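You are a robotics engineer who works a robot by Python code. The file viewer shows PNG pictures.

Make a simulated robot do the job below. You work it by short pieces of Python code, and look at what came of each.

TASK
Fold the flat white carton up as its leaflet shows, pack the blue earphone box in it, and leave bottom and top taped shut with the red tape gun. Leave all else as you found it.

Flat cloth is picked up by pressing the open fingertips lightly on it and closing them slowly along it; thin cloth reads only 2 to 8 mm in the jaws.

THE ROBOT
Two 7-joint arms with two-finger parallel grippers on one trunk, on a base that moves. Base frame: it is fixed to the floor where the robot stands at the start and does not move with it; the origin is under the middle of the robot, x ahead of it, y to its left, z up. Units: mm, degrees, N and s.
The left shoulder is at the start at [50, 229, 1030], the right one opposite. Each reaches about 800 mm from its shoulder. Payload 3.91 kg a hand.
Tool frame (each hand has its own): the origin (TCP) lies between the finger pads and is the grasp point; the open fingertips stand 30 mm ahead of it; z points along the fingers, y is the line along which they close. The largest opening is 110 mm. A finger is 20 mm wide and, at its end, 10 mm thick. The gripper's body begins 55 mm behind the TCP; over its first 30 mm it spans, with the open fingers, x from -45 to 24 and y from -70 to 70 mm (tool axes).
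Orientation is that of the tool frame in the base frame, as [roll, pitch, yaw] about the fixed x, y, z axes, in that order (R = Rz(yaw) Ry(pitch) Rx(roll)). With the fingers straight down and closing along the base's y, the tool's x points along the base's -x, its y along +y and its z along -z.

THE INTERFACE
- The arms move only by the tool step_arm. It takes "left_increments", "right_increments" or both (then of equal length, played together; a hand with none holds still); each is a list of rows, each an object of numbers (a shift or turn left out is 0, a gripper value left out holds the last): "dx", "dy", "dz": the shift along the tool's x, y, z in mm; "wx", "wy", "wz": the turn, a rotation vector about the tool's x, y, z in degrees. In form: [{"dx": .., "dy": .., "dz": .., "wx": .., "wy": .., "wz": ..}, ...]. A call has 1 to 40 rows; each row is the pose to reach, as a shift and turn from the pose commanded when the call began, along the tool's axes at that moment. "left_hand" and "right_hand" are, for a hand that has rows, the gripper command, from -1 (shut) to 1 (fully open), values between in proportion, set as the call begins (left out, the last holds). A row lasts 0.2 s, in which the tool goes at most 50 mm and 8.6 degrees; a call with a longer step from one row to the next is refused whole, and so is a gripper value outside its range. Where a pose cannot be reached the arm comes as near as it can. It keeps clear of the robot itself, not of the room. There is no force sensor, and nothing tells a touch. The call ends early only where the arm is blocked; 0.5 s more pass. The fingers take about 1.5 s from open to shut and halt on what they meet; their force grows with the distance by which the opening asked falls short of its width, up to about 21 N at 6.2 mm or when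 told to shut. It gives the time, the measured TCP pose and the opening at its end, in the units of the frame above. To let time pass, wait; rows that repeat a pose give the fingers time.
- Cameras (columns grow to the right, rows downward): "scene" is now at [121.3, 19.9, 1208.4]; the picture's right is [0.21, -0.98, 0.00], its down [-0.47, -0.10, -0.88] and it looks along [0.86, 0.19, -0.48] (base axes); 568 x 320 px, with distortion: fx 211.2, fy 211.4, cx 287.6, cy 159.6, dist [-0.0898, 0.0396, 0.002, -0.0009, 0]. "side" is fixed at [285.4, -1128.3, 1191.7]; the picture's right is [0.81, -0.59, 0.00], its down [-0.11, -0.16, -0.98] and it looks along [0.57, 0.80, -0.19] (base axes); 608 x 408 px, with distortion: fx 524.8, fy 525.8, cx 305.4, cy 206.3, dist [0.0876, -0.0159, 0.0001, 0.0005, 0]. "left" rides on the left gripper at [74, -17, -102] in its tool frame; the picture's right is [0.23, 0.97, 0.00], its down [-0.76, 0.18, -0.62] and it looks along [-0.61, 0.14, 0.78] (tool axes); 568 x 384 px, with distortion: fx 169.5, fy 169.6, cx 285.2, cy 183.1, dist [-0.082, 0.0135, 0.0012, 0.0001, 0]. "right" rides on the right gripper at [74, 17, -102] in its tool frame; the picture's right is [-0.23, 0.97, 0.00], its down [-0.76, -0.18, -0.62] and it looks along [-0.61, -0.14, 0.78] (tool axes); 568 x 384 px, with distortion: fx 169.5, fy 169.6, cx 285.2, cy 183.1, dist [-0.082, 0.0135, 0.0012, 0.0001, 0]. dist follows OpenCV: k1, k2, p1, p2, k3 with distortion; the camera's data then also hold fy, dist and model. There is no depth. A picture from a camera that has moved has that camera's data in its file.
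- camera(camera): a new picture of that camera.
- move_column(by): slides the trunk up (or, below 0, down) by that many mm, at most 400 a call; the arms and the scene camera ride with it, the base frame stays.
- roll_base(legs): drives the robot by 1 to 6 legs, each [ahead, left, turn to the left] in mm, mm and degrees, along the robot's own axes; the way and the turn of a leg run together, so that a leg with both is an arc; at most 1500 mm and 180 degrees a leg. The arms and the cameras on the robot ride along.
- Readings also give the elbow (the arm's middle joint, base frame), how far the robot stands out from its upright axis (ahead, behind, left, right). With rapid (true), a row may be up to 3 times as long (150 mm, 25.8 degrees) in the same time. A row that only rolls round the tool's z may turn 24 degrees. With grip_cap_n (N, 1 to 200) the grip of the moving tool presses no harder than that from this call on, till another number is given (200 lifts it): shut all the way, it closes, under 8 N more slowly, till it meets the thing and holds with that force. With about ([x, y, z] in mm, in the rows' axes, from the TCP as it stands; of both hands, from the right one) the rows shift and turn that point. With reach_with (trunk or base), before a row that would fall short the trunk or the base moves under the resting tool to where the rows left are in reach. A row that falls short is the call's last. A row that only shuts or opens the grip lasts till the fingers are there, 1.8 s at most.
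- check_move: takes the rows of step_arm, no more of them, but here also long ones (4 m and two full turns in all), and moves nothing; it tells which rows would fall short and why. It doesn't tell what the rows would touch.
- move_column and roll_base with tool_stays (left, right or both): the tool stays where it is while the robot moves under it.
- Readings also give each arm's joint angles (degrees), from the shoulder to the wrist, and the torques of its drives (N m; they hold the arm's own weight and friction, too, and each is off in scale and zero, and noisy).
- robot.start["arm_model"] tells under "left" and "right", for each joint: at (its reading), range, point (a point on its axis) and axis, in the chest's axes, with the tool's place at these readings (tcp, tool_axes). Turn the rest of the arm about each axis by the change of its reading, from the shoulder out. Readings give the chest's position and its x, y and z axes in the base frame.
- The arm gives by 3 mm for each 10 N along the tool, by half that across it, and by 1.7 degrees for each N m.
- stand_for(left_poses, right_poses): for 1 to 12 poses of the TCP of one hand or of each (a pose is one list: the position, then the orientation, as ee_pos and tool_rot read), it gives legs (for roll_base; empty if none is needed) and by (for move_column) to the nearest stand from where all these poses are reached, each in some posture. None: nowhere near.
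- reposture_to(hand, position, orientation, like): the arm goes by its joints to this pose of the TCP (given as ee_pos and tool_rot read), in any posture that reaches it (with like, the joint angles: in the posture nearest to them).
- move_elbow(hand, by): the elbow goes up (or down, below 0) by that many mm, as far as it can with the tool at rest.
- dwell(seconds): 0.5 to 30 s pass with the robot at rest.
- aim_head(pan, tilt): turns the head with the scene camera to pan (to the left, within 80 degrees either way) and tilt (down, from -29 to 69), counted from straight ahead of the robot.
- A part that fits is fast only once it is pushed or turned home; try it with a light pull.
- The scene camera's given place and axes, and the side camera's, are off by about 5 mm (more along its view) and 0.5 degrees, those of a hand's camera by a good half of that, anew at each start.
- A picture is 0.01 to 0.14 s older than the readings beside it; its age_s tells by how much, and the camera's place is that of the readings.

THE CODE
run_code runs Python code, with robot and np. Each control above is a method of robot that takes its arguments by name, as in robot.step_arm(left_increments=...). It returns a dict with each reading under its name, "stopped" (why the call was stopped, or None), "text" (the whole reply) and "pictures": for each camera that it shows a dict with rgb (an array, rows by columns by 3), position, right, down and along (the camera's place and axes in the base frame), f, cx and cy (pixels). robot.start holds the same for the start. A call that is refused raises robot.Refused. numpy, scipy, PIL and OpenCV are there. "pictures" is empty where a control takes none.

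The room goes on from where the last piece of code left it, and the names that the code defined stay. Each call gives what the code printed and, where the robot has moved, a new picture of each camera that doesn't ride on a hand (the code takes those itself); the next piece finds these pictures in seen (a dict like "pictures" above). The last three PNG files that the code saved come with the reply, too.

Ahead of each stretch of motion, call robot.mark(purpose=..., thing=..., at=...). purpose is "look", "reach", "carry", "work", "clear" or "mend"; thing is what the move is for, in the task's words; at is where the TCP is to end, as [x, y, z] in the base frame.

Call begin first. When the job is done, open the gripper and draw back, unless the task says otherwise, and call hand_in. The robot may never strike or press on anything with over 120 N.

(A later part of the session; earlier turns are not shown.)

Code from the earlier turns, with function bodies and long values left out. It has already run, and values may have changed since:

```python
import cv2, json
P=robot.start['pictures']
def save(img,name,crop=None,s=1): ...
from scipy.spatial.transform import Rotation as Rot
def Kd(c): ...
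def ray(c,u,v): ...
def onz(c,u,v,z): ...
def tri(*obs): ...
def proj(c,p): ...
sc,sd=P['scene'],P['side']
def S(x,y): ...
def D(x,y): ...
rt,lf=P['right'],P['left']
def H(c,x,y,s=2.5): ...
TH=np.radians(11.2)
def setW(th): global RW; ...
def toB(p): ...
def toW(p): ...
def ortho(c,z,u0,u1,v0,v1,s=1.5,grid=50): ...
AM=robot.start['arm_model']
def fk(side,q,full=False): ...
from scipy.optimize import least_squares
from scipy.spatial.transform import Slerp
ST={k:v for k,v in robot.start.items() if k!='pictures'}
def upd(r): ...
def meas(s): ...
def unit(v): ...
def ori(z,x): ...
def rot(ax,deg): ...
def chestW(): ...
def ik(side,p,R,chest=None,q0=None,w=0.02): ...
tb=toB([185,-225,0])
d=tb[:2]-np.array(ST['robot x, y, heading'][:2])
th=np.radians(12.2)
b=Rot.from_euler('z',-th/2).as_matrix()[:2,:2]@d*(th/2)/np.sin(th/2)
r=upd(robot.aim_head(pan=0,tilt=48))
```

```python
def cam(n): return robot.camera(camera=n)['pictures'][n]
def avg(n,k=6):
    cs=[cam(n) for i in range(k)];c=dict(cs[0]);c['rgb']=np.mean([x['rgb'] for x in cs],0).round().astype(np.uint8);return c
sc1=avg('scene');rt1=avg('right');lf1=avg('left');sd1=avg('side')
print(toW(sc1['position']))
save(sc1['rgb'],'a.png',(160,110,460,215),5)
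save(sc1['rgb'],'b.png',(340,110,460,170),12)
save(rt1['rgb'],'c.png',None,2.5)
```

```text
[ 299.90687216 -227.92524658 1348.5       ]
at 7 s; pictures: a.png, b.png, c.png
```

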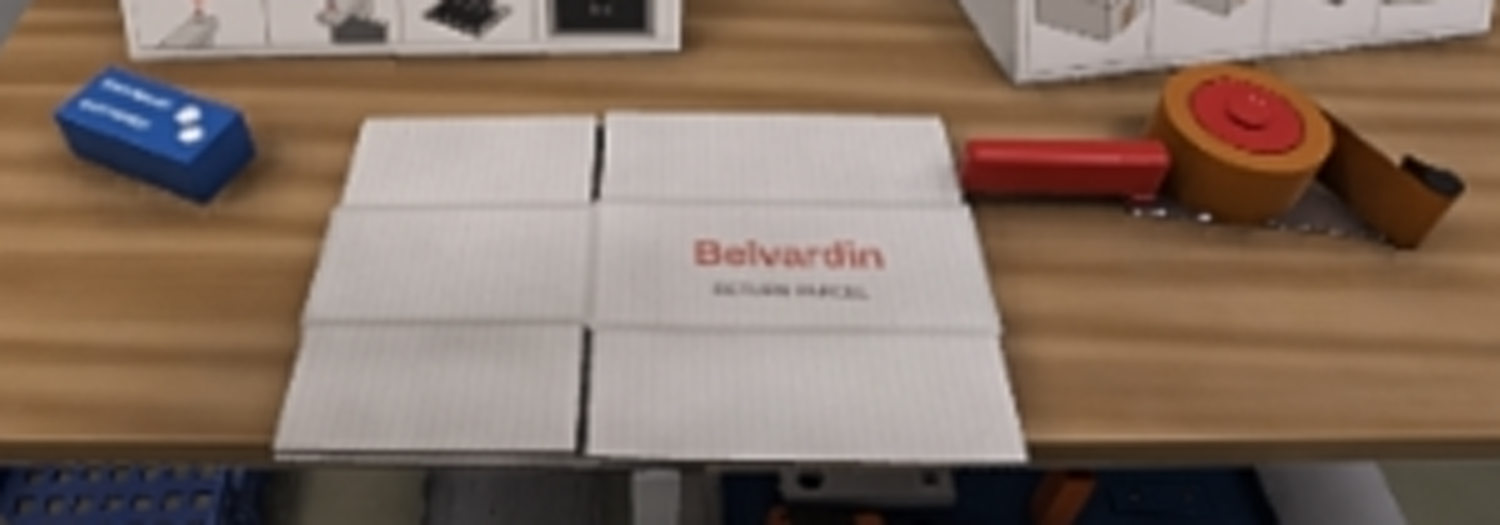

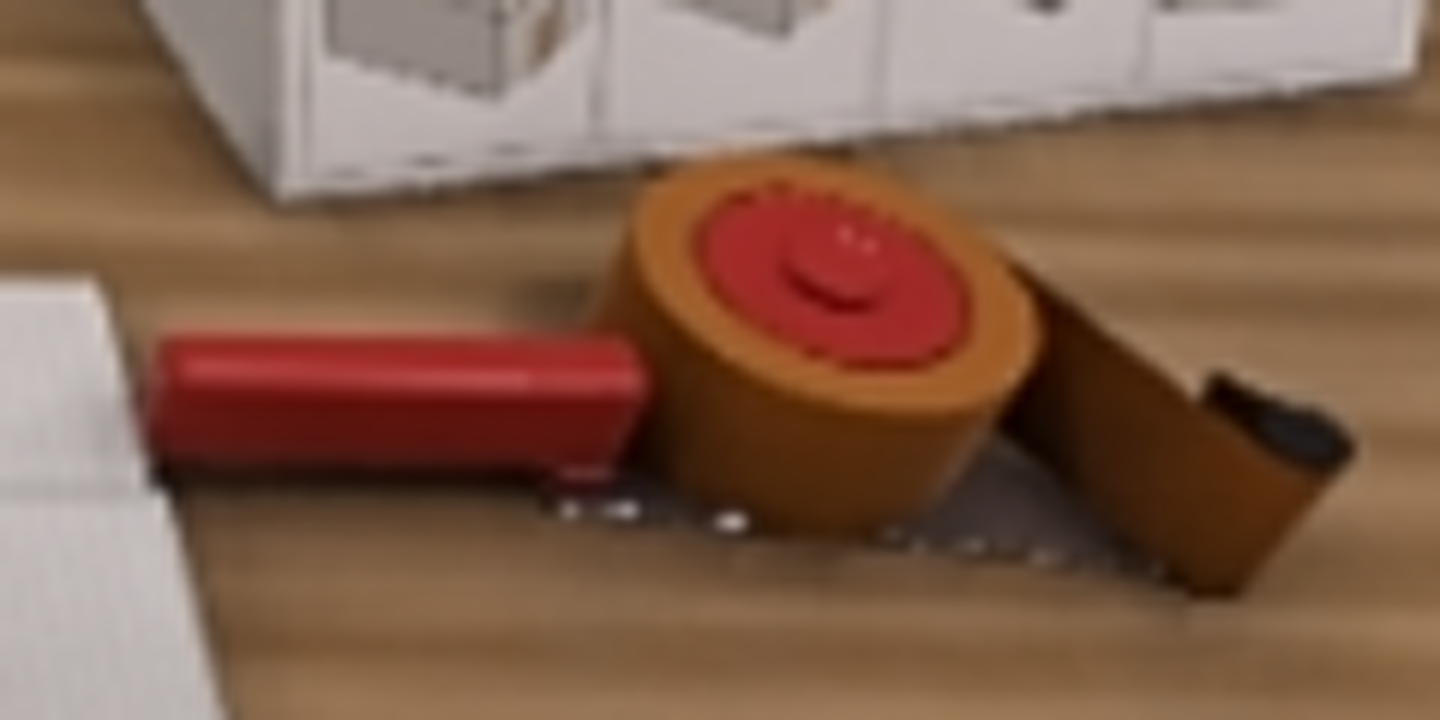

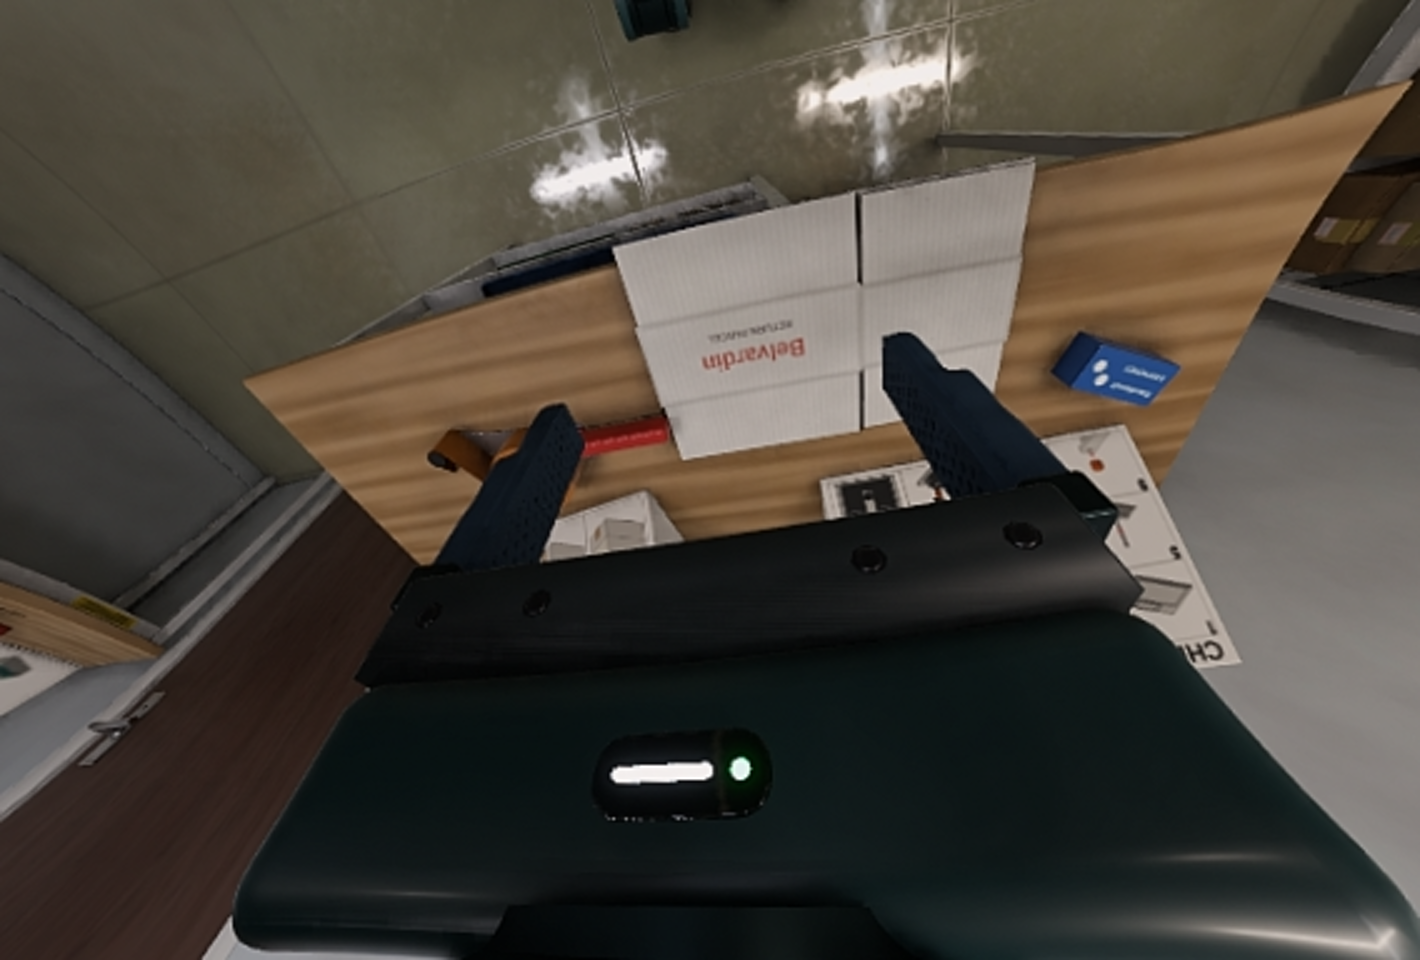

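```python
save(lf1['rgb'],'a.png',(0,0,440,300),3.5)
save(sc1['rgb'],'b.png',(100,20,560,220),3.4)
save(sd1['rgb'],'c.png',(30,120,608,340),2.7)
```

```text
at 7 s; pictures: a.png, b.png, c.png
```

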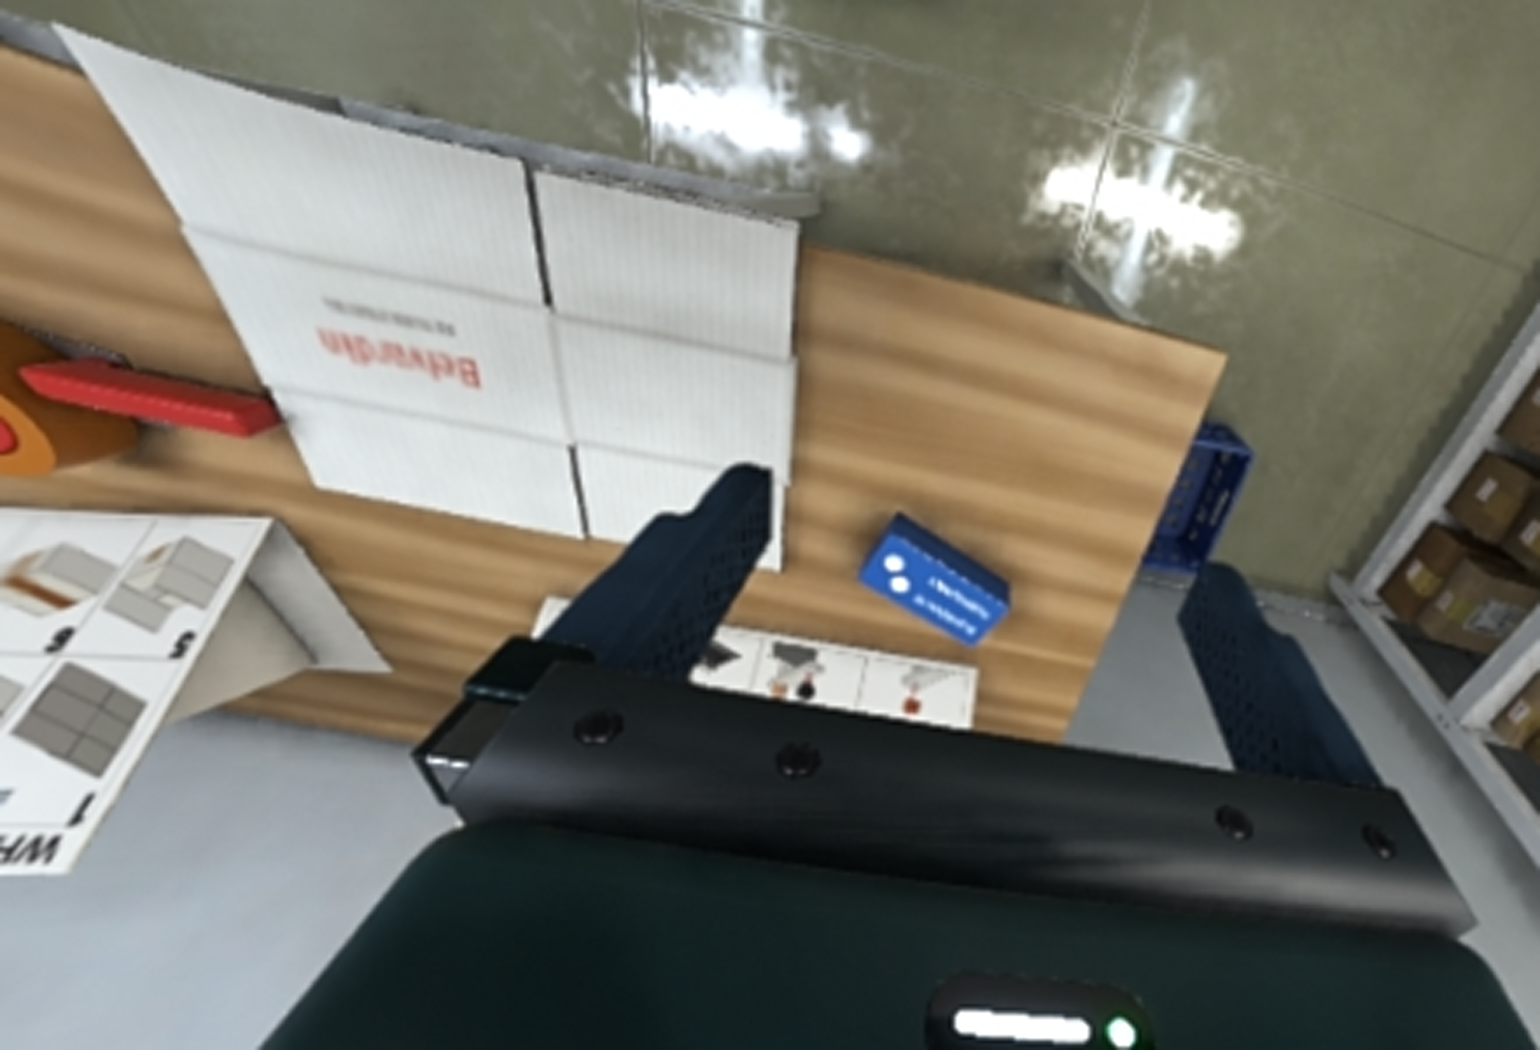

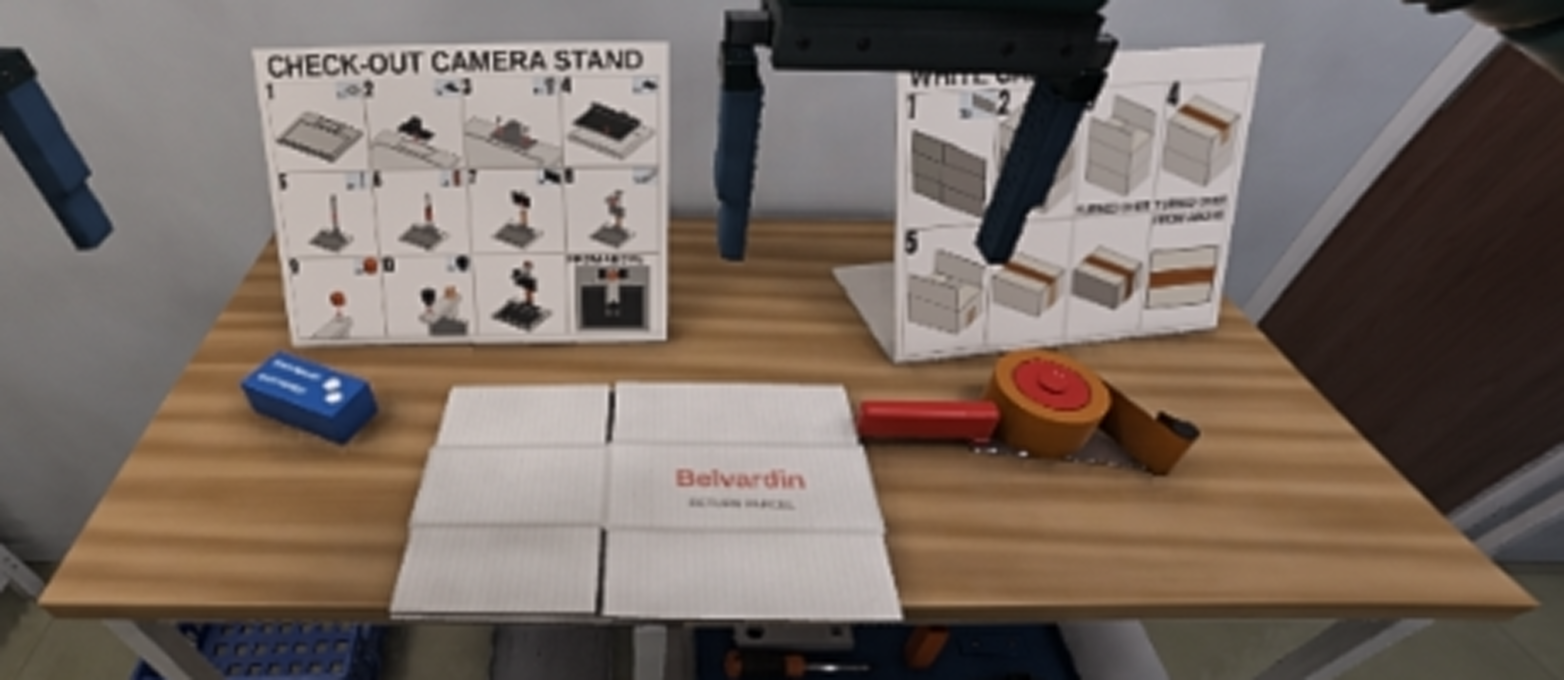

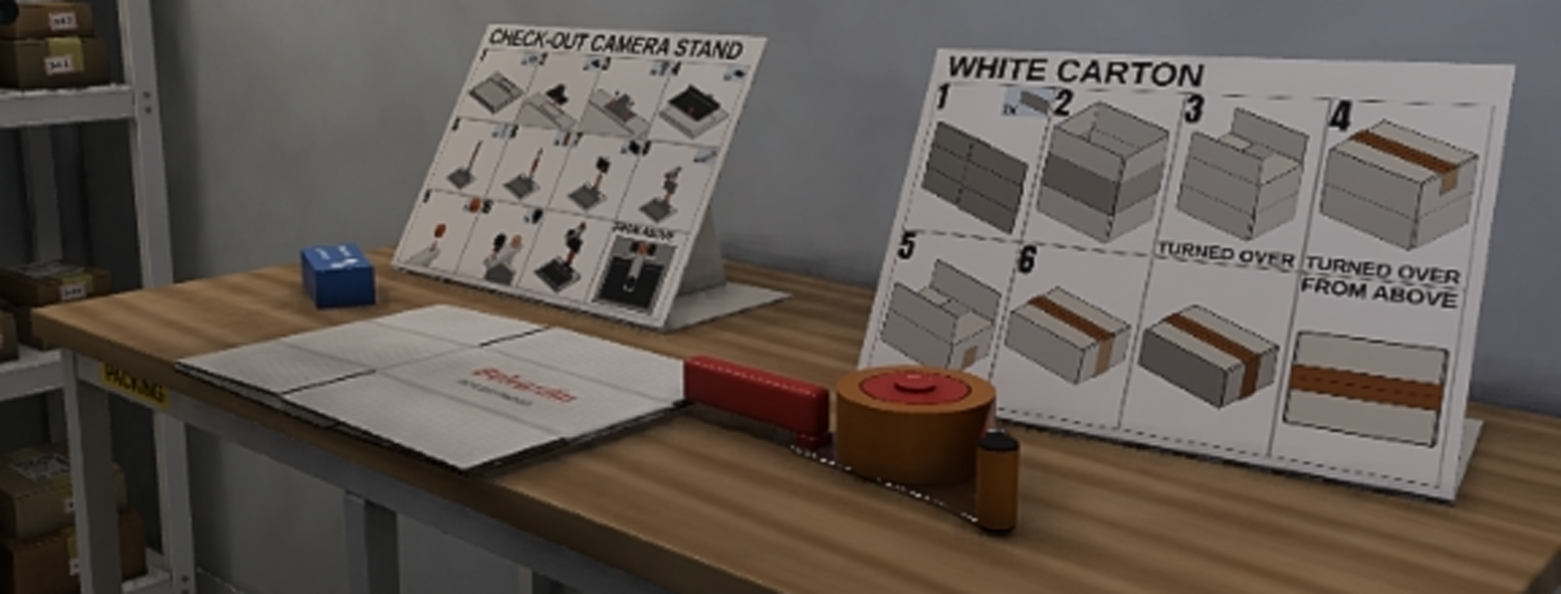

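```python
def px(c,name,x0,y0,s): return lambda x,y:(name,c,x0+(x+.5)/s-.5,y0+(y+.5)/s-.5)
S0=px(sc,'scene',180,50,4);D0=px(sd,'side',30,190,3.5);R0=px(rt,'right',0,0,2.5);L0=px(lf,'left',0,0,2.5)
S1=px(sc1,'scene',160,110,5);S1b=px(sc1,'scene',100,20,3.4);R1=px(rt1,'right',0,0,2.5);L1=px(lf1,'left',0,0,3.5);D1=px(sd1,'side',30,120,2.7)
OBS={
'tabL':[S0(42,553),D0(40,158),R0(1404,316),L0(756,420),S1b(39,603),R1(1413,81),L1(1226,355)],
'tabR':[S1b(1538,604),R1(243,380),R0(326,652)],
'cNL':[S0(467,552),D0(229,226),S1(276,449),R1(1035,160),L1(798,227),L0(381,409)],
'cNR':[S0(1037,553),D0(603,361),S1(1026,459),R1(613,247),L1(53,24)],
'cFL':[S0(461,389),D0(572,150),S1(363,120),L1(780,572)],
'cFR':[S1(940,117),R1(682,460),L1(315,486)],
'sN':[S0(709,553),D0(365,265),S1(581,452),R1(857,194),L1(530,166),R0(805,508),L0(191,410)],
'sNi':[S0(682,488),D0(487,235),S1(589,326),R1(861,284),L1(549,305),L0(249,484)],
'sFi':[S0(653,426),D0(622,202),S1(596,200),R1(862,370),L1(572,446)],
'sF':[S0(637,384),D0(710,180),S1(601,115),R1(863,430),L1(586,538)],
'wNR':[S1(1001,331),R1(635,327),L1(181,227),D0(733,324)],
'wNL':[S1(301,321),R1(1023,257),L1(796,357)],
'l1TL':[S0(273,81),S1b(252,46),D1(487,24),R1(1241,662)],
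'l1TR':[S0(666,80),S1b(668,42),D1(767,37)],
'l1BL':[S1b(293,346),D1(391,266),R1(1126,424),L1(979,667)],
'l1BR':[S0(671,358),S1b(667,339),D1(663,329),R1(821,479),L1(547,597)],
'l2BL':[S1b(897,361),R1(646,491),L1(273,518),L0(165,602)],
'l2TL':[S0(881,90),D1(938,48),L1(67,873)],
'l2TR':[S1b(1263,43),D1(1515,66)],
'l2BR':[S1b(1217,327),D1(1453,500)],
}
NAMES=['scene','side','left','right']
def corr(c,d):
    M=np.stack([c['right'],c['down'],c['along']],1);U,_,Vt=np.linalg.svd(M);M=U@Vt
    M2=M@Rot.from_rotvec(np.radians(d[3:])).as_matrix();e=dict(c)
    e['position']=np.array(c['position'])+M@d[:3];e['right'],e['down'],e['along']=M2.T;return e
def bundle(OBS):
    keys=list(OBS);p0=[tri(*[o[1:] for o in OBS[k]])[0] for k in keys]
    sig={'scene':[4,4,6,.4,.4,.4],'side':[4,4,8,.4,.4,.4],'left':[2,2,3,.25,.25,.25],'right':[2,2,3,.25,.25,.25]}
    def f(x):
        d={n:x[6*i:6*i+6] for i,n in enumerate(NAMES)};res=[d[n]/sig[n] for n in NAMES];cache={}
        for j,k in enumerate(keys):
            p=x[24+3*j:27+3*j]
            for n,c,u,v in OBS[k]:
                if id(c) not in cache: cache[id(c)]=corr(c,d[n])
                res.append((proj(cache[id(c)],p)[0]-[u,v])/0.5)
        return np.concatenate(res)
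    s=least_squares(f,np.r_[np.zeros(24),np.ravel(p0)],loss='soft_l1',f_scale=2)
    print('rms px',np.sqrt(np.mean(s.fun[24:]**2))*.5,'max',np.abs(s.fun[24:]).max()*.5)
    return {n:s.x[6*i:6*i+6] for i,n in enumerate(NAMES)},{k:toW(s.x[24+3*j:27+3*j]) for j,k in enumerate(keys)}
CAL,PT=bundle(OBS)
for n in CAL: print(n,CAL[n].round(2))
for k in PT: print(k,PT[k].round(1))
```

```text
rms px 0.36262643515843257 max 1.7129712049353003
scene [ 1.02 -1.21  1.38 -0.48 -0.04  0.12]
side [0.12 1.05 1.66 0.03 0.3  0.34]
left [ 2.3   1.8  -1.65  0.05  0.1  -0.06]
right [-0.81 -0.3   2.64  0.12 -0.21 -0.19]
tabL [605.1 273.6 849.5]
tabR [ 604.1 -980.4  845.1]
cNL [594.4 -30.9 855.7]
cNR [ 584.1 -432.9  861.9]
cFL [859.9 -35.1 856.7]
cFR [ 855.3 -439.6  862.2]
sN [ 590.4 -197.6  862. ]
sNi [ 672.5 -199.5  863.4]
sFi [ 775.4 -200.9  861.9]
sF [ 855.5 -202.   863.9]
wNR [ 667.8 -438.3  860.8]
wNL [679.6 -28.9 856.8]
l1TL [1086.5  161.8 1115.1]
l1TR [1090.4 -259.5 1114.5]
l1BL [935.1 160.  855.1]
l1BR [ 940.8 -260.4  853.9]
l2BL [ 905.5 -509.5  853.6]
l2TL [1054.  -481.2 1112.8]
l2TR [1127.1 -896.4 1111.2]
l2BR [ 977.3 -922.3  851.7]
at 7 s; pictures: none, as the robot has not moved
```

```python
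from scipy.interpolate import PchipInterpolator
_cam=cam
def cam(n,k=4):
    cs=[_cam(n) for i in range(k)];c=dict(cs[0]);c['rgb']=np.mean([x['rgb'] for x in cs],0).round().astype(np.uint8)
    e=corr(c,CAL[n]);e['raw']=c;e['name']=n;return e
def pick(c,x0=0,y0=0,s=1): return lambda x,y:(c,x0+(x+.5)/s-.5,y0+(y+.5)/s-.5)
def triW(*o):
    p,e=tri(*o);return toW(p).round(1),e
def onplane(o,ax,val):
    p,r=ray(*o);p=toW(p);r=toW(r);return (p+r*(val-p[ax])/r[ax]).round(1)
CMD={s:meas(s) for s in('left','right')}
def resync(*ss):
    for s in ss or('left','right'): CMD[s]=meas(s)
def spline(s,keys,n=None,v=38,w=7.0,start=None):
    """smooth path through keys [(p,R),..] from the commanded pose; returns poses, one per row"""
    K=[start or CMD[s]]+[(np.array(p,float),R) for p,R in keys]
    d=[max(np.linalg.norm(b[0]-a[0])/v,np.degrees(Rot.from_matrix(a[1].T@b[1]).magnitude())/w,1e-3) for a,b in zip(K,K[1:])]
    t=np.r_[0,np.cumsum(d)]
    if n is None: n=int(np.ceil(t[-1]*1.15))+1
    x=np.arange(1,n+1)/n; e=min(.3,1.5/n)
    g=np.where(x<e,x*x/(2*e),np.where(x>1-e,1-e-(1-x)**2/(2*e),x-e/2))/(1-e)
    tt=np.clip(g*t[-1],0,t[-1])
    pos=PchipInterpolator(t,np.array([k[0] for k in K]))(tt)
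    Rs=Slerp(t,Rot.from_matrix([k[1] for k in K]))(tt).as_matrix()
    return list(zip(pos,Rs))
def rows(s,poses,start=None):
    p0,R0_=start or CMD[s];out=[]
    for p,R in poses:
        d=R0_.T@(np.array(p)-p0);wv=np.degrees(Rot.from_matrix(R0_.T@R).as_rotvec())
        out.append(dict(zip(('dx','dy','dz','wx','wy','wz'),[round(float(x),3) for x in np.r_[d,wv]])))
    return out
def gap(mm): return float(np.clip(mm/55-1,-1,1))
def status():
    for s in('left','right'):
        p,R=meas(s);print(s,'tcp',p.round(1),'off',(p-CMD[s][0]).round(1),'rot off',np.degrees(Rot.from_matrix(R@CMD[s][1].T).as_rotvec()).round(1),'gap',ST[s+'_finger_gap'],'q',np.round(ST[s+'_joint angles']).astype(int).tolist(),'elb',toW(ST[s+'_elbow']).round(0))
def pad(L,Rr):
    n=max(len(L or[]),len(Rr or[]))
    f=lambda a:a and list(a)+[a[-1]]*(n-len(a))
    return f(L),f(Rr),n
def play(L=None,Rr=None,lh=None,rh=None,quiet=False,**kw):
    if lh is not None and not L: L=[CMD['left']]
    if rh is not None and not Rr: Rr=[CMD['right']]
    L,Rr,n=pad(L,Rr)
    for i in range(0,n,40):
        a=dict(kw)
        if L:
            a['left_increments']=rows('left',L[i:i+40])
            if lh is not None:a['left_hand']=gap(lh)
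        if Rr:
            a['right_increments']=rows('right',Rr[i:i+40])
            if rh is not None:a['right_hand']=gap(rh)
        r=upd(robot.step_arm(**a))
        if r['stopped']:
            print('STOPPED',r['stopped']);resync(*[s for s,x in(('left',L),('right',Rr)) if x]);status();raise RuntimeError('stopped')
        if L:CMD['left']=(np.array(L[i:i+40][-1][0],float),L[i:i+40][-1][1])
        if Rr:CMD['right']=(np.array(Rr[i:i+40][-1][0],float),Rr[i:i+40][-1][1])
    if not quiet:status()
    return r
def both(kl,kr,**kw):
    n=max(len(spline('left',kl,**kw)),len(spline('right',kr,**kw)))
    return spline('left',kl,n=n,**kw),spline('right',kr,n=n,**kw)
def check(L=None,Rr=None):
    L,Rr,n=pad(L,Rr);a={}
    idx=np.unique(np.linspace(0,n-1,min(n,40)).round().astype(int))
    if L:a['left_increments']=rows('left',[L[i] for i in idx])
    if Rr:a['right_increments']=rows('right',[Rr[i] for i in idx])
    t=robot.check_move(**a)['text'];print(t);return t
def mark(purpose,thing,p): robot.mark(purpose=purpose,thing=thing,at=[round(float(x),1) for x in toB(p)])
CY=rot([0,0,1],-1.1)
RL0=CY@ori([0,0,-1],[0,1,0]);RR0=CY@ori([0,0,-1],[-1,0,0])
L,Rr=both([([731,-12,905],RL0)],[([720,-456,905],RR0)])
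check(L,Rr)
```

```text
every row is in reach
at 7 s; pictures: scene, side
```

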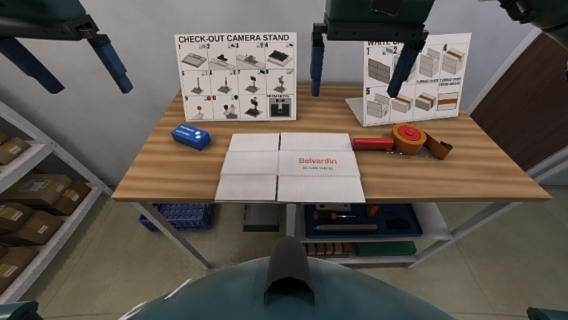

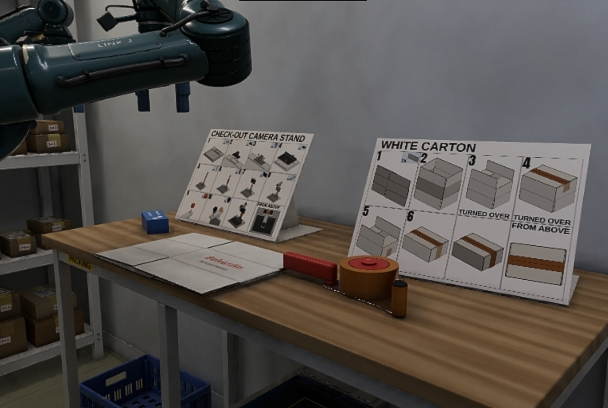

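```python
mark('reach','flat white carton',[720,-456,905])
play(L,Rr,lh=60,rh=0)
rt2=cam('right');lf2=cam('left')
save(rt2['rgb'],'a.png',(60,0,480,280),3.5)
save(lf2['rgb'],'b.png',(60,0,480,280),3.5)
```

```text
left tcp [729.1 -11.6 905.6] off [-1.9  0.4  0.6] rot off [ 0.3  0.2 -0.3] gap 60.1 q [79, 36, -92, 77, 83, -80, -50] elb [ 500.  169. 1151.]
right tcp [ 720.8 -455.8  903.1] off [ 0.8  0.2 -1.9] rot off [-0.1 -0.2  0.1] gap 0.0 q [78, 39, -92, 80, -98, 79, -137] elb [ 486. -634. 1150.]
at 10 s; pictures: scene, side, a.png, b.png
```

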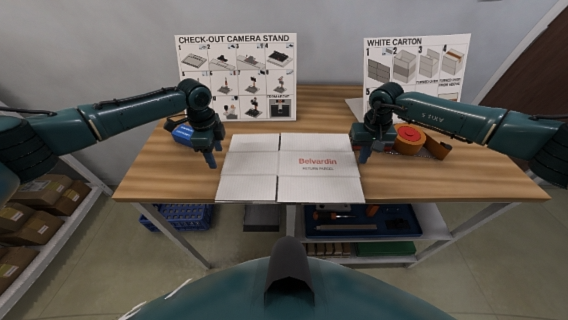

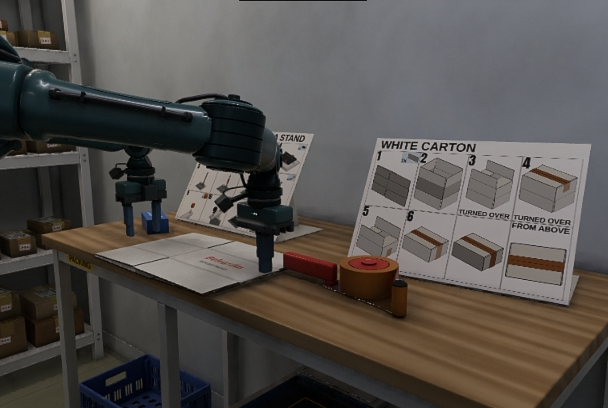

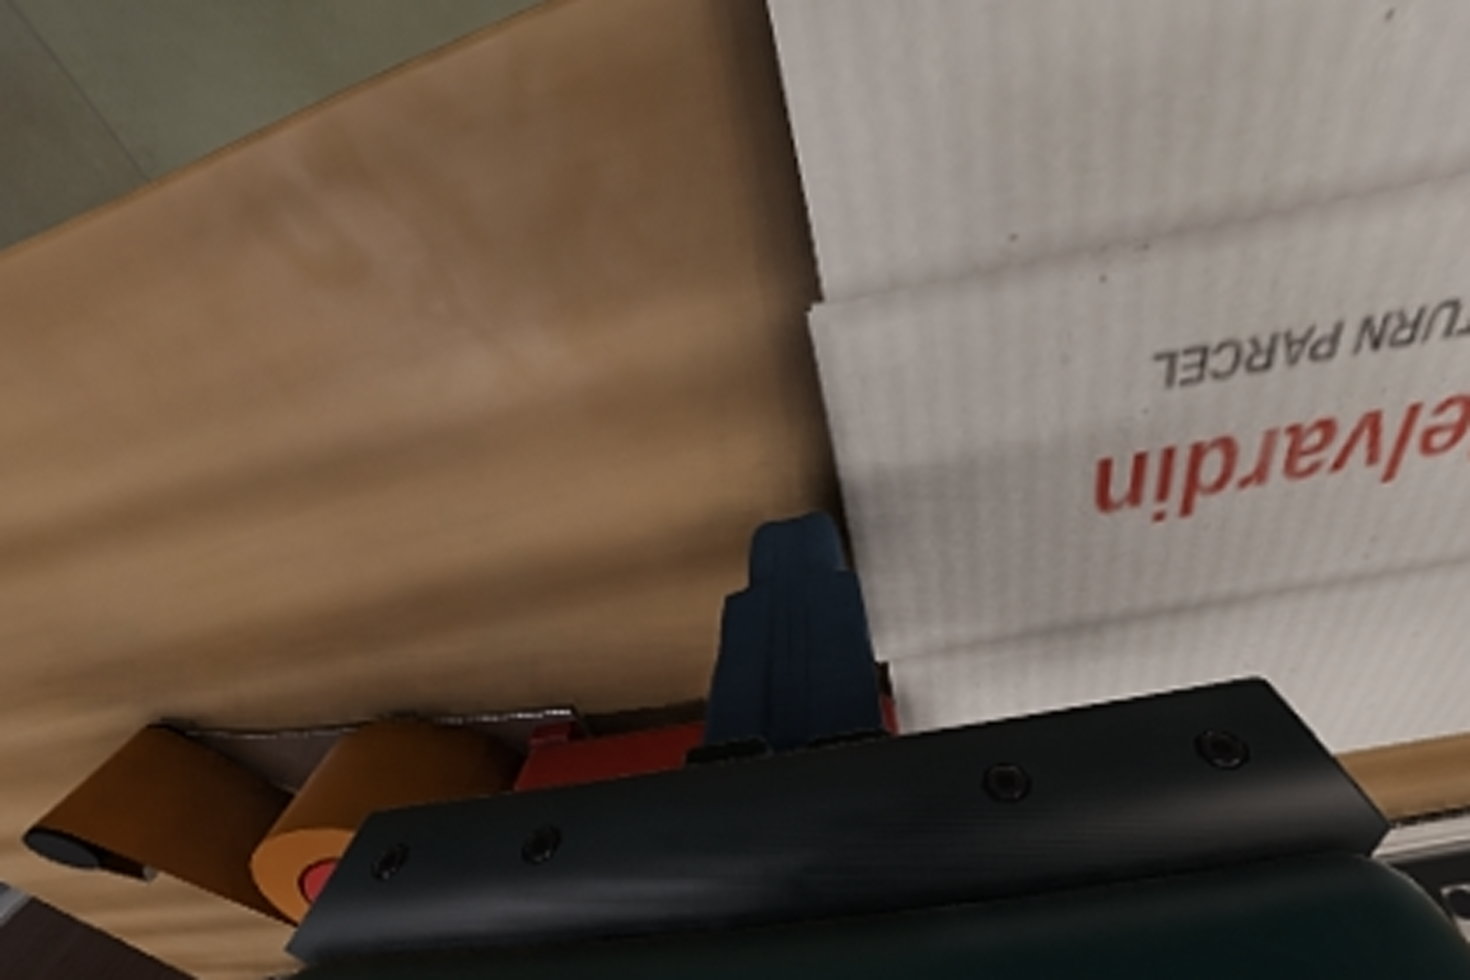

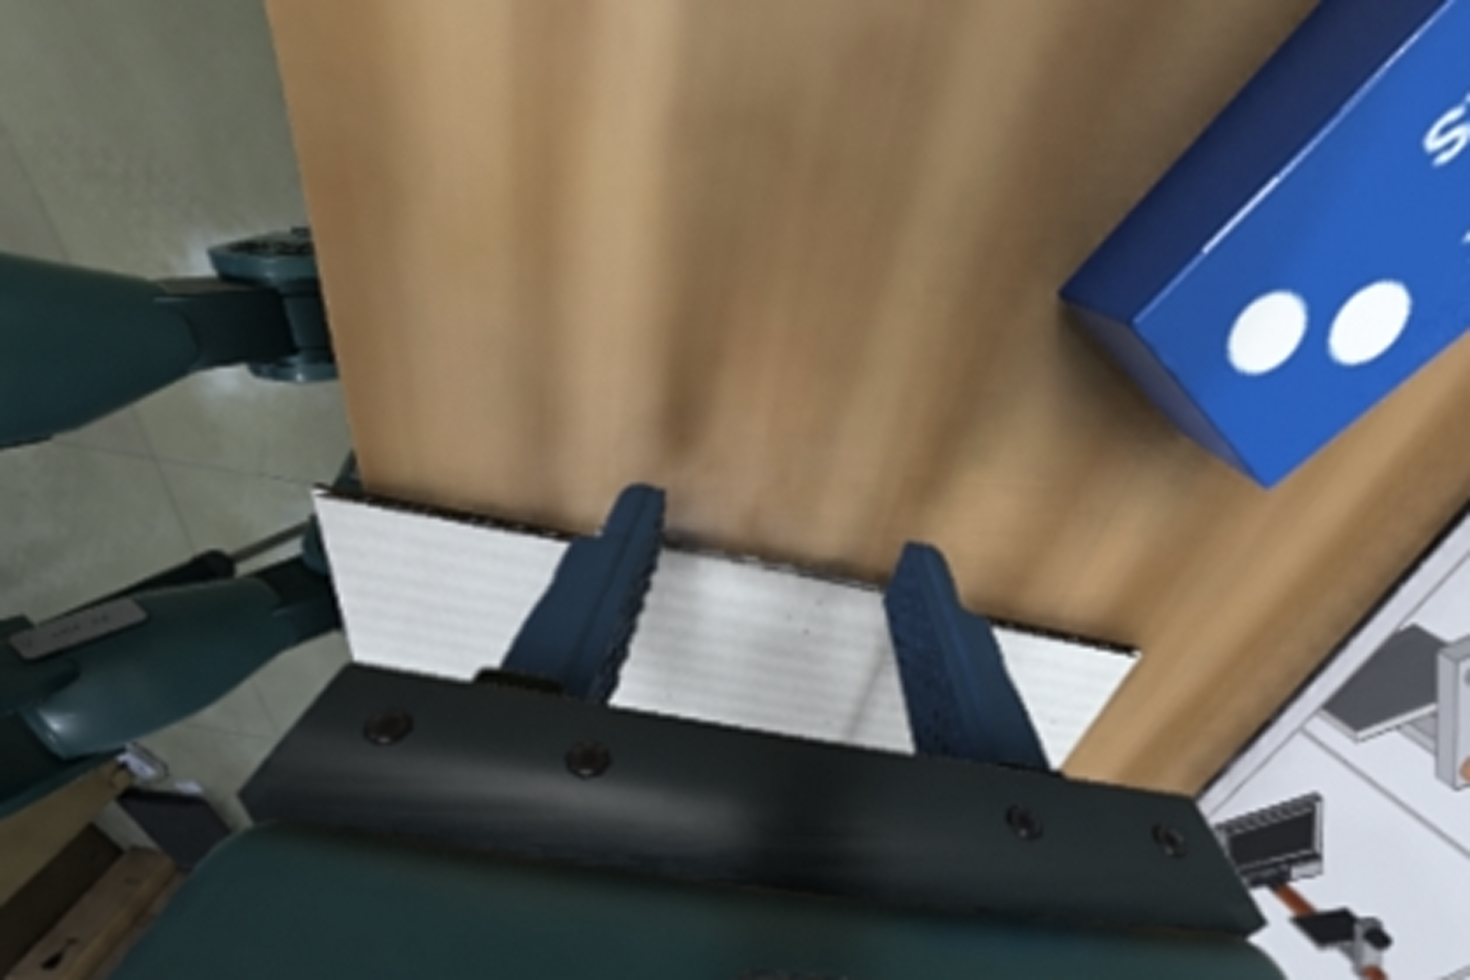

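```python
R2=px(rt2['raw'],'right',60,0,3.5);L2=px(lf2['raw'],'left',60,0,3.5)
OBS['wNR'].append(R2(808,307));OBS['cNL'].append(L2(315,491));OBS['cFL'].append(L2(1141,654))
OBS['wFR']=[R2(876,662),S1(970,207),L1(264,388),R1(664,409)]
OBS['b1']=[L2(1134,322),S1(190,166),L1(890,533),R1(1097,341)]
OBS['b2']=[L2(1268,489),S1(243,111),L1(859,579),R1(1069,384)]
OBS['b3']=[S1(54,114),L1(1009,603),R1(1180,366)]
OBS['b4']=[S1(109,66),L1(973,646),R1(1147,405)]
OBS['b1low']=[L2(1060,296),S1(207,204),L1(899,513),R1(1084,333)]
CAL,PT=bundle(OBS)
for n in CAL: print(n,CAL[n].round(2))
for k in PT: print(k,PT[k].round(1))
rt2=corr(rt2['raw'],CAL['right']);lf2=corr(lf2['raw'],CAL['left'])
a=pick(lf2,60,0,3.5);b=pick(rt2,60,0,3.5)
for z in(853,856):print('A edge',onplane(a(700,553),2,z),onplane(a(860,585),2,z))
print('C edge',onplane(b(808,307),2,862),onplane(b(845,510),2,862),onplane(b(876,662),2,862))
print('table edge',onplane(a(266,0),2,850),onplane(a(362,490),2,850),onplane(b(0,252),2,850),onplane(b(555,0),2,850))
for s,c,g in(('left',lf2,30),('right',rt2,0)):
    p,R=meas(s);print(s,((proj(c,toB([p+R@[10,g,30],p+R@[10,g+10,30],p+R@[10,-g,30],p+R@[10,-g-10,30]]))-[60,0]+.5)*3.5-.5).round())
print(ST['left_joint torques'],ST['right_joint torques'])
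```

```text
rms px 0.3862634871629399 max 1.6950556845884392
scene [ 1.44 -1.89  1.64 -0.51  0.03  0.11]
side [ 1.62  1.07 -0.21  0.03  0.31  0.34]
left [ 0.81  1.44 -1.39  0.02  0.09 -0.08]
right [-1.43  0.19  2.24  0.1  -0.3  -0.18]
tabL [605.4 272.2 849.5]
tabR [ 603.1 -980.   847.2]
cNL [594.7 -32.1 855.6]
cNR [ 584.6 -434.3  861.6]
cFL [860.2 -36.5 856.4]
cFR [ 856.  -441.3  862. ]
sN [ 590.8 -198.8  862.1]
sNi [ 672.9 -200.9  863.4]
sFi [ 775.9 -202.2  861.9]
sF [ 856.1 -203.4  863.8]
wNR [ 668.9 -440.5  860.3]
wNL [679.9 -30.2 857.1]
l1TL [1087.   160.3 1115.2]
l1TR [1091.2 -261.  1114.4]
l1BL [935.6 158.5 855. ]
l1BR [ 941.4 -262.   853.8]
l2BL [ 906.1 -511.3  853.6]
l2TL [1054.8 -483.  1112.8]
l2TR [1128.2 -898.6 1111.4]
l2BR [ 977.9 -924.6  851.6]
wFR [ 772.6 -442.7  861.1]
b1 [785.8  56.9 884.3]
b2 [832.1  34.2 889. ]
b3 [829.7 162.7 889.8]
b4 [880.  142.  890.6]
b1low [781.1  56.7 857. ]
A edge [708.  -31.8 853. ] [758.5 -32.7 853. ]
A edge [708.2 -30.  856. ] [757.7 -30.9 856. ]
C edge [ 668.7 -440.6  862. ] [ 718.  -442.2  862. ] [ 771.6 -442.6  862. ]
table edge [606.2  75.5 850. ] [605.4 -32.2 850. ] [ 605.  -623.4  850. ] [ 605.3 -474.5  850. ]
left [[904. 535.]
 [941. 543.]
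 [668. 483.]
 [626. 474.]]
right [[788. 516.]
 [829. 508.]
 [788. 516.]
 [748. 525.]]
[13.54, 0.0, 5.78, 1.15, 0.2, -0.16, -0.01] [13.59, 1.84, 6.29, 0.08, 0.07, 0.18, 0.24]
at 10 s; pictures: none, as the robot has not moved
```

```python
def force(s,ref):
    q=ST[s+'_joint angles'];pos,Rt,pts,axs=fk(s,q,True);cp,cR=chestW()
    J=np.concatenate([np.cross(axs,pos-pts).T/1000,axs.T]);dt=np.array(ST[s+'_joint torques'])-np.array(ref)
    F=-np.linalg.lstsq(J[:3].T,dt,rcond=None)[0];return (cR@F).round(1)
mark('reach','flat white carton',[720,-454,882])
L,Rr=both([([732.5,-20,884],RL0)],[([720,-454,886],RR0)],v=10)
play(L,Rr);tl0,tr0=ST['left_joint torques'],ST['right_joint torques'];print(tl0,tr0)
play(spline('left',[([732.5,-20,879.5],RL0)],n=3),spline('right',[([720,-454,883],RR0)],n=3))
print(ST['left_joint torques'],ST['right_joint torques'],force('left',tl0),force('right',tr0))
rt3=cam('right');lf3=cam('left')
save(rt3['rgb'],'a.png',(220,80,360,220),7)
save(lf3['rgb'],'b.png',(160,90,400,220),6)
```

```text
left tcp [732.4 -19.5 884.9] off [-0.1  0.5  0.9] rot off [ 0.3  0.2 -0.2] gap 60.1 q [78, 34, -94, 75, 83, -78, -50] elb [ 499.  162. 1145.]
right tcp [ 718.9 -452.9  885.8] off [-1.1  1.1 -0.2] rot off [-0.1 -0.2 -0. ] gap 0.0 q [77, 38, -92, 79, -98, 78, -137] elb [ 487. -635. 1140.]
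[13.23, -0.15, 5.76, 1.17, 0.12, -0.07, 0.0] [13.28, 1.65, 6.53, -0.04, 0.01, 0.11, 0.24]
left tcp [732.3 -18.3 879.7] off [-0.2  1.7  0.2] rot off [ 0.3  0.1 -0.2] gap 60.1 q [78, 34, -94, 74, 83, -77, -50] elb [ 501.  162. 1140.]
right tcp [ 719.3 -452.9  882. ] off [-0.7  1.1 -1. ] rot off [-0.1 -0.2 -0. ] gap 0.0 q [77, 38, -92, 79, -98, 78, -137] elb [ 488. -634. 1140.]
[11.91, 0.32, 4.98, 1.8, 0.29, -0.16, 0.04] [13.16, 1.23, 6.38, 0.22, 0.07, 0.17, 0.19] [ 2.6 -0.5  0.9] [ 0.5 -0.6  0.1]
at 12 s; pictures: scene, side, a.png, b.png
```

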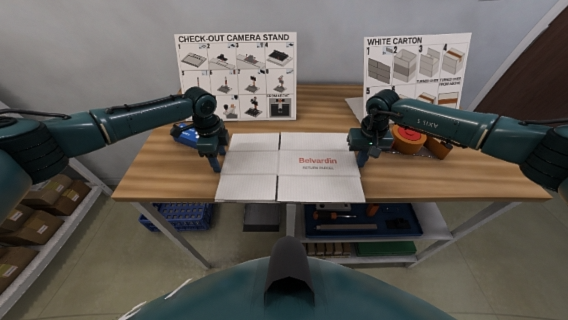

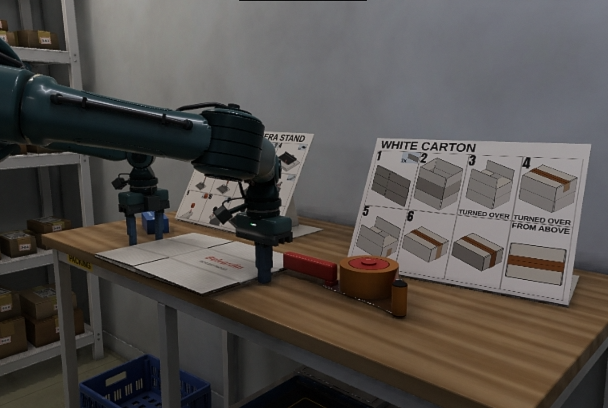

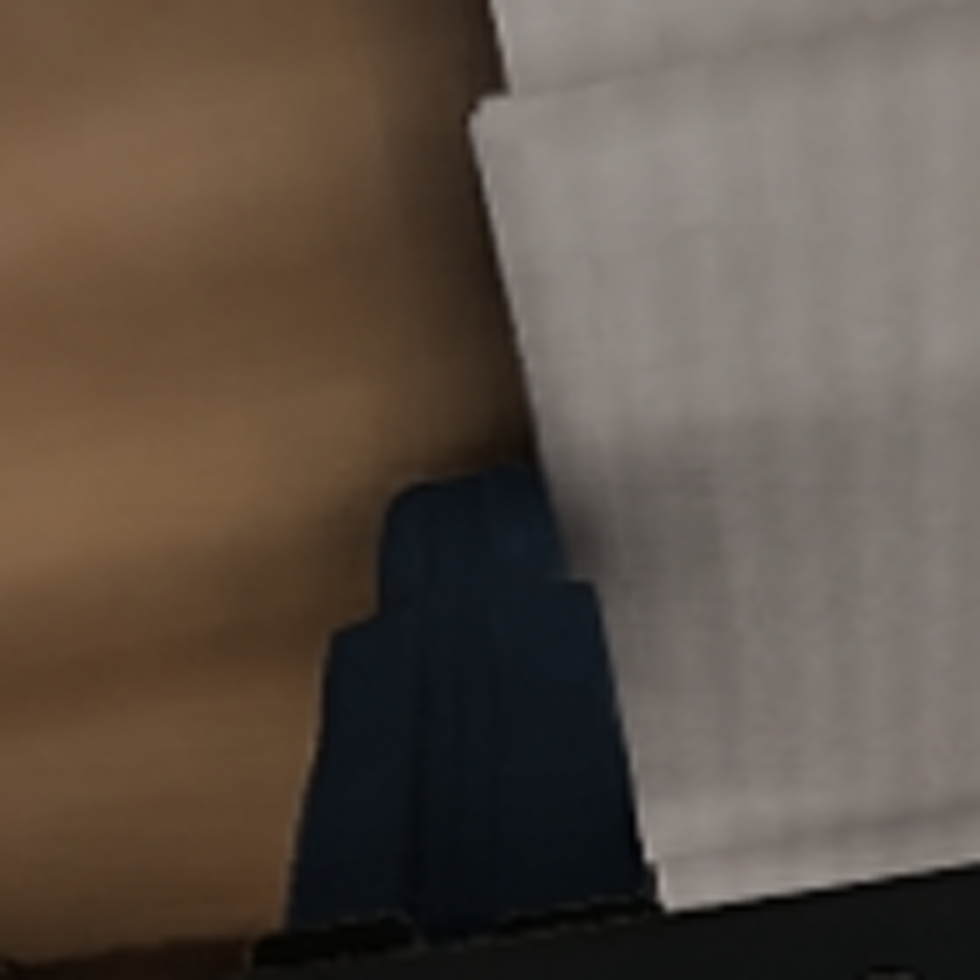

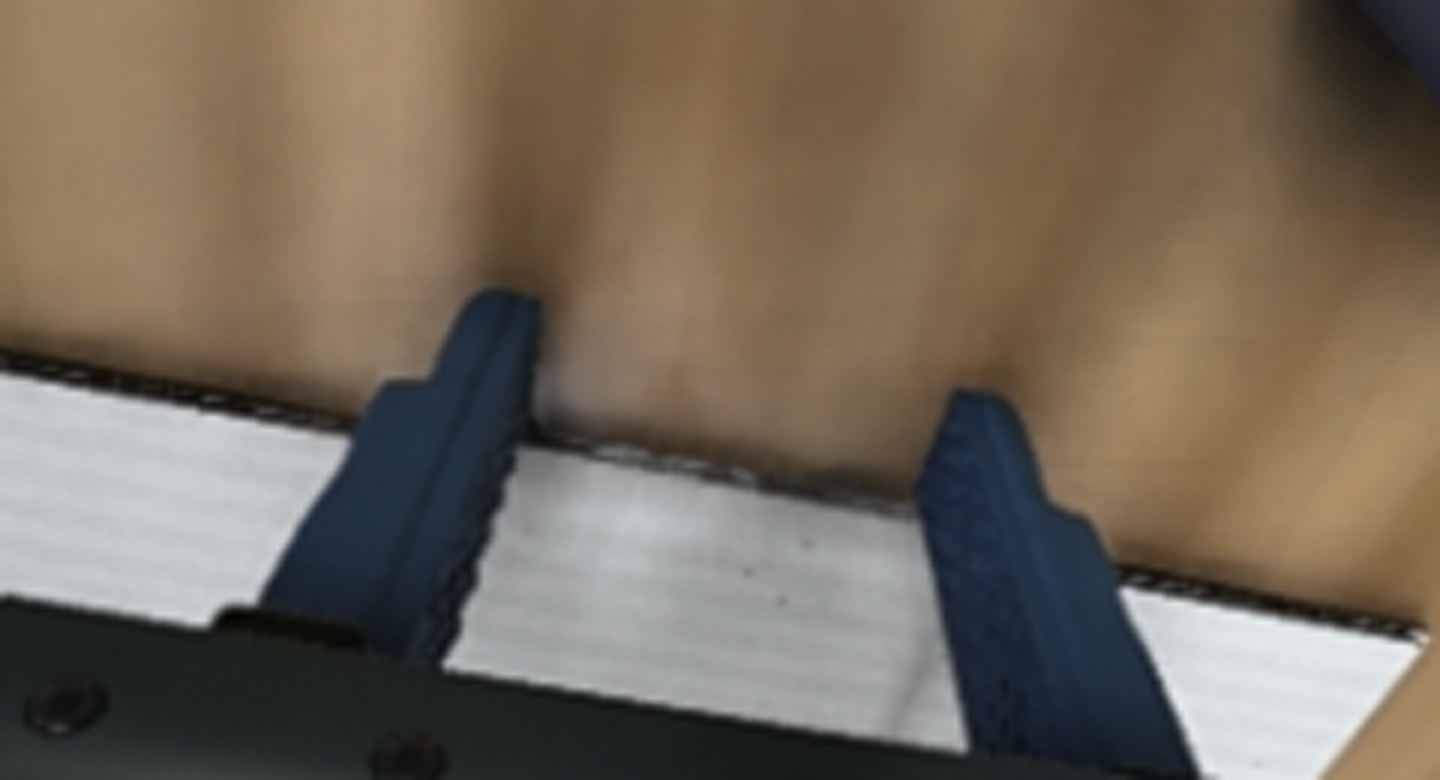

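```python
ZT=850.
def rpose(th,al,s=15,vB=-268.):
    t=np.radians(th);Q=np.array([720,vB-172*np.cos(t),853+172*np.sin(t)])
    R=rot([1,0,0],al)@RR0
    return Q-10*R[:,1]+(s-30)*R[:,2]+[0,-1,0],R
def lpose(a):
    R=rot([1,0,0],-a)@RL0;ar=np.radians(a)
    inner=np.array([732.5,-30,849.5+ (16*np.sin(ar) if a>0 else 0)+1.0*min(a/10,1)])
    return inner+10*R[:,0]-30*R[:,2],R
print(rpose(12,3),lpose(0),lpose(40))
mark('work','flat white carton',rpose(30,20)[0])
a=spline('right',[([720,-447.5,883],RR0)],n=3)
b=spline('right',[([720,-447.5,892],RR0),rpose(12,4,s=12),rpose(20,12),rpose(30,20)],n=14,start=a[-1])
play(None,a+b)
print(force('left',tl0),force('right',tr0))
```

```text
(array([ 719.80802558, -448.01088166,  903.21699073]), array([[-0.99981571,  0.01919744,  0.        ],
       [ 0.01917113,  0.9984455 ,  0.05233596],
       [ 0.00100472,  0.05232631, -0.99862953]])) (array([732.69197442, -20.00184288, 879.5       ]), array([[ 0.01919744,  0.99981571,  0.        ],
       [ 0.99981571, -0.01919744,  0.        ],
       [ 0.        ,  0.        , -1.        ]])) (array([732.69197442,  -3.05733901, 877.33924353]), array([[ 0.01919744,  0.99981571,  0.        ],
       [ 0.76590327, -0.01470609, -0.64278761],
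       [-0.64266915,  0.01233988, -0.76604444]]))
left tcp [731.7 -13.8 879.2] off [-0.8  6.2 -0.3] rot off [ 0.8 -0.   0.1] gap 60.1 q [78, 35, -94, 75, 82, -77, -50] elb [ 500.  164. 1144.]
right tcp [ 719.2 -441.2  950.1] off [-0.6 -8.8  0.4] rot off [-1.2  0.1 -0.2] gap 0.0 q [77, 45, -82, 81, -83, 76, -145] elb [ 469. -665. 1151.]
[ 1.5 12.   2.5] [ -0.3 -17.    0.9]
at 16 s; pictures: scene, side
```

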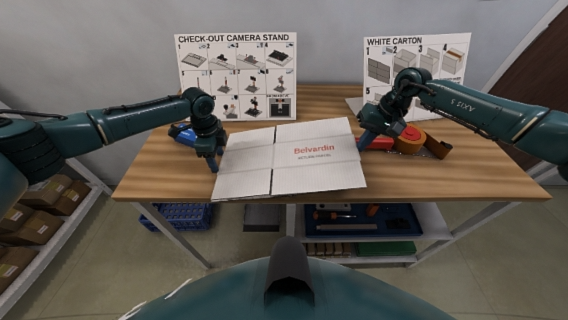

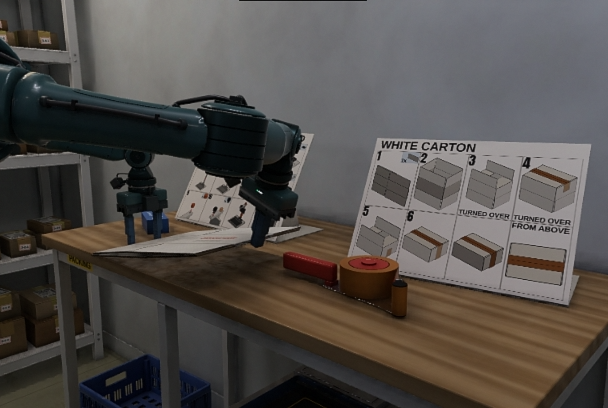

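```python
sc4=cam('scene');sd4=cam('side');rt4=cam('right');lf4=cam('left')
save(sd4['rgb'],'a.png',(80,200,300,280),7)
save(sc4['rgb'],'b.png',(190,100,390,215),7)
save(rt4['rgb'],'c.png',None,2.5)
```

```text
at 16 s; pictures: a.png, b.png, c.png
```

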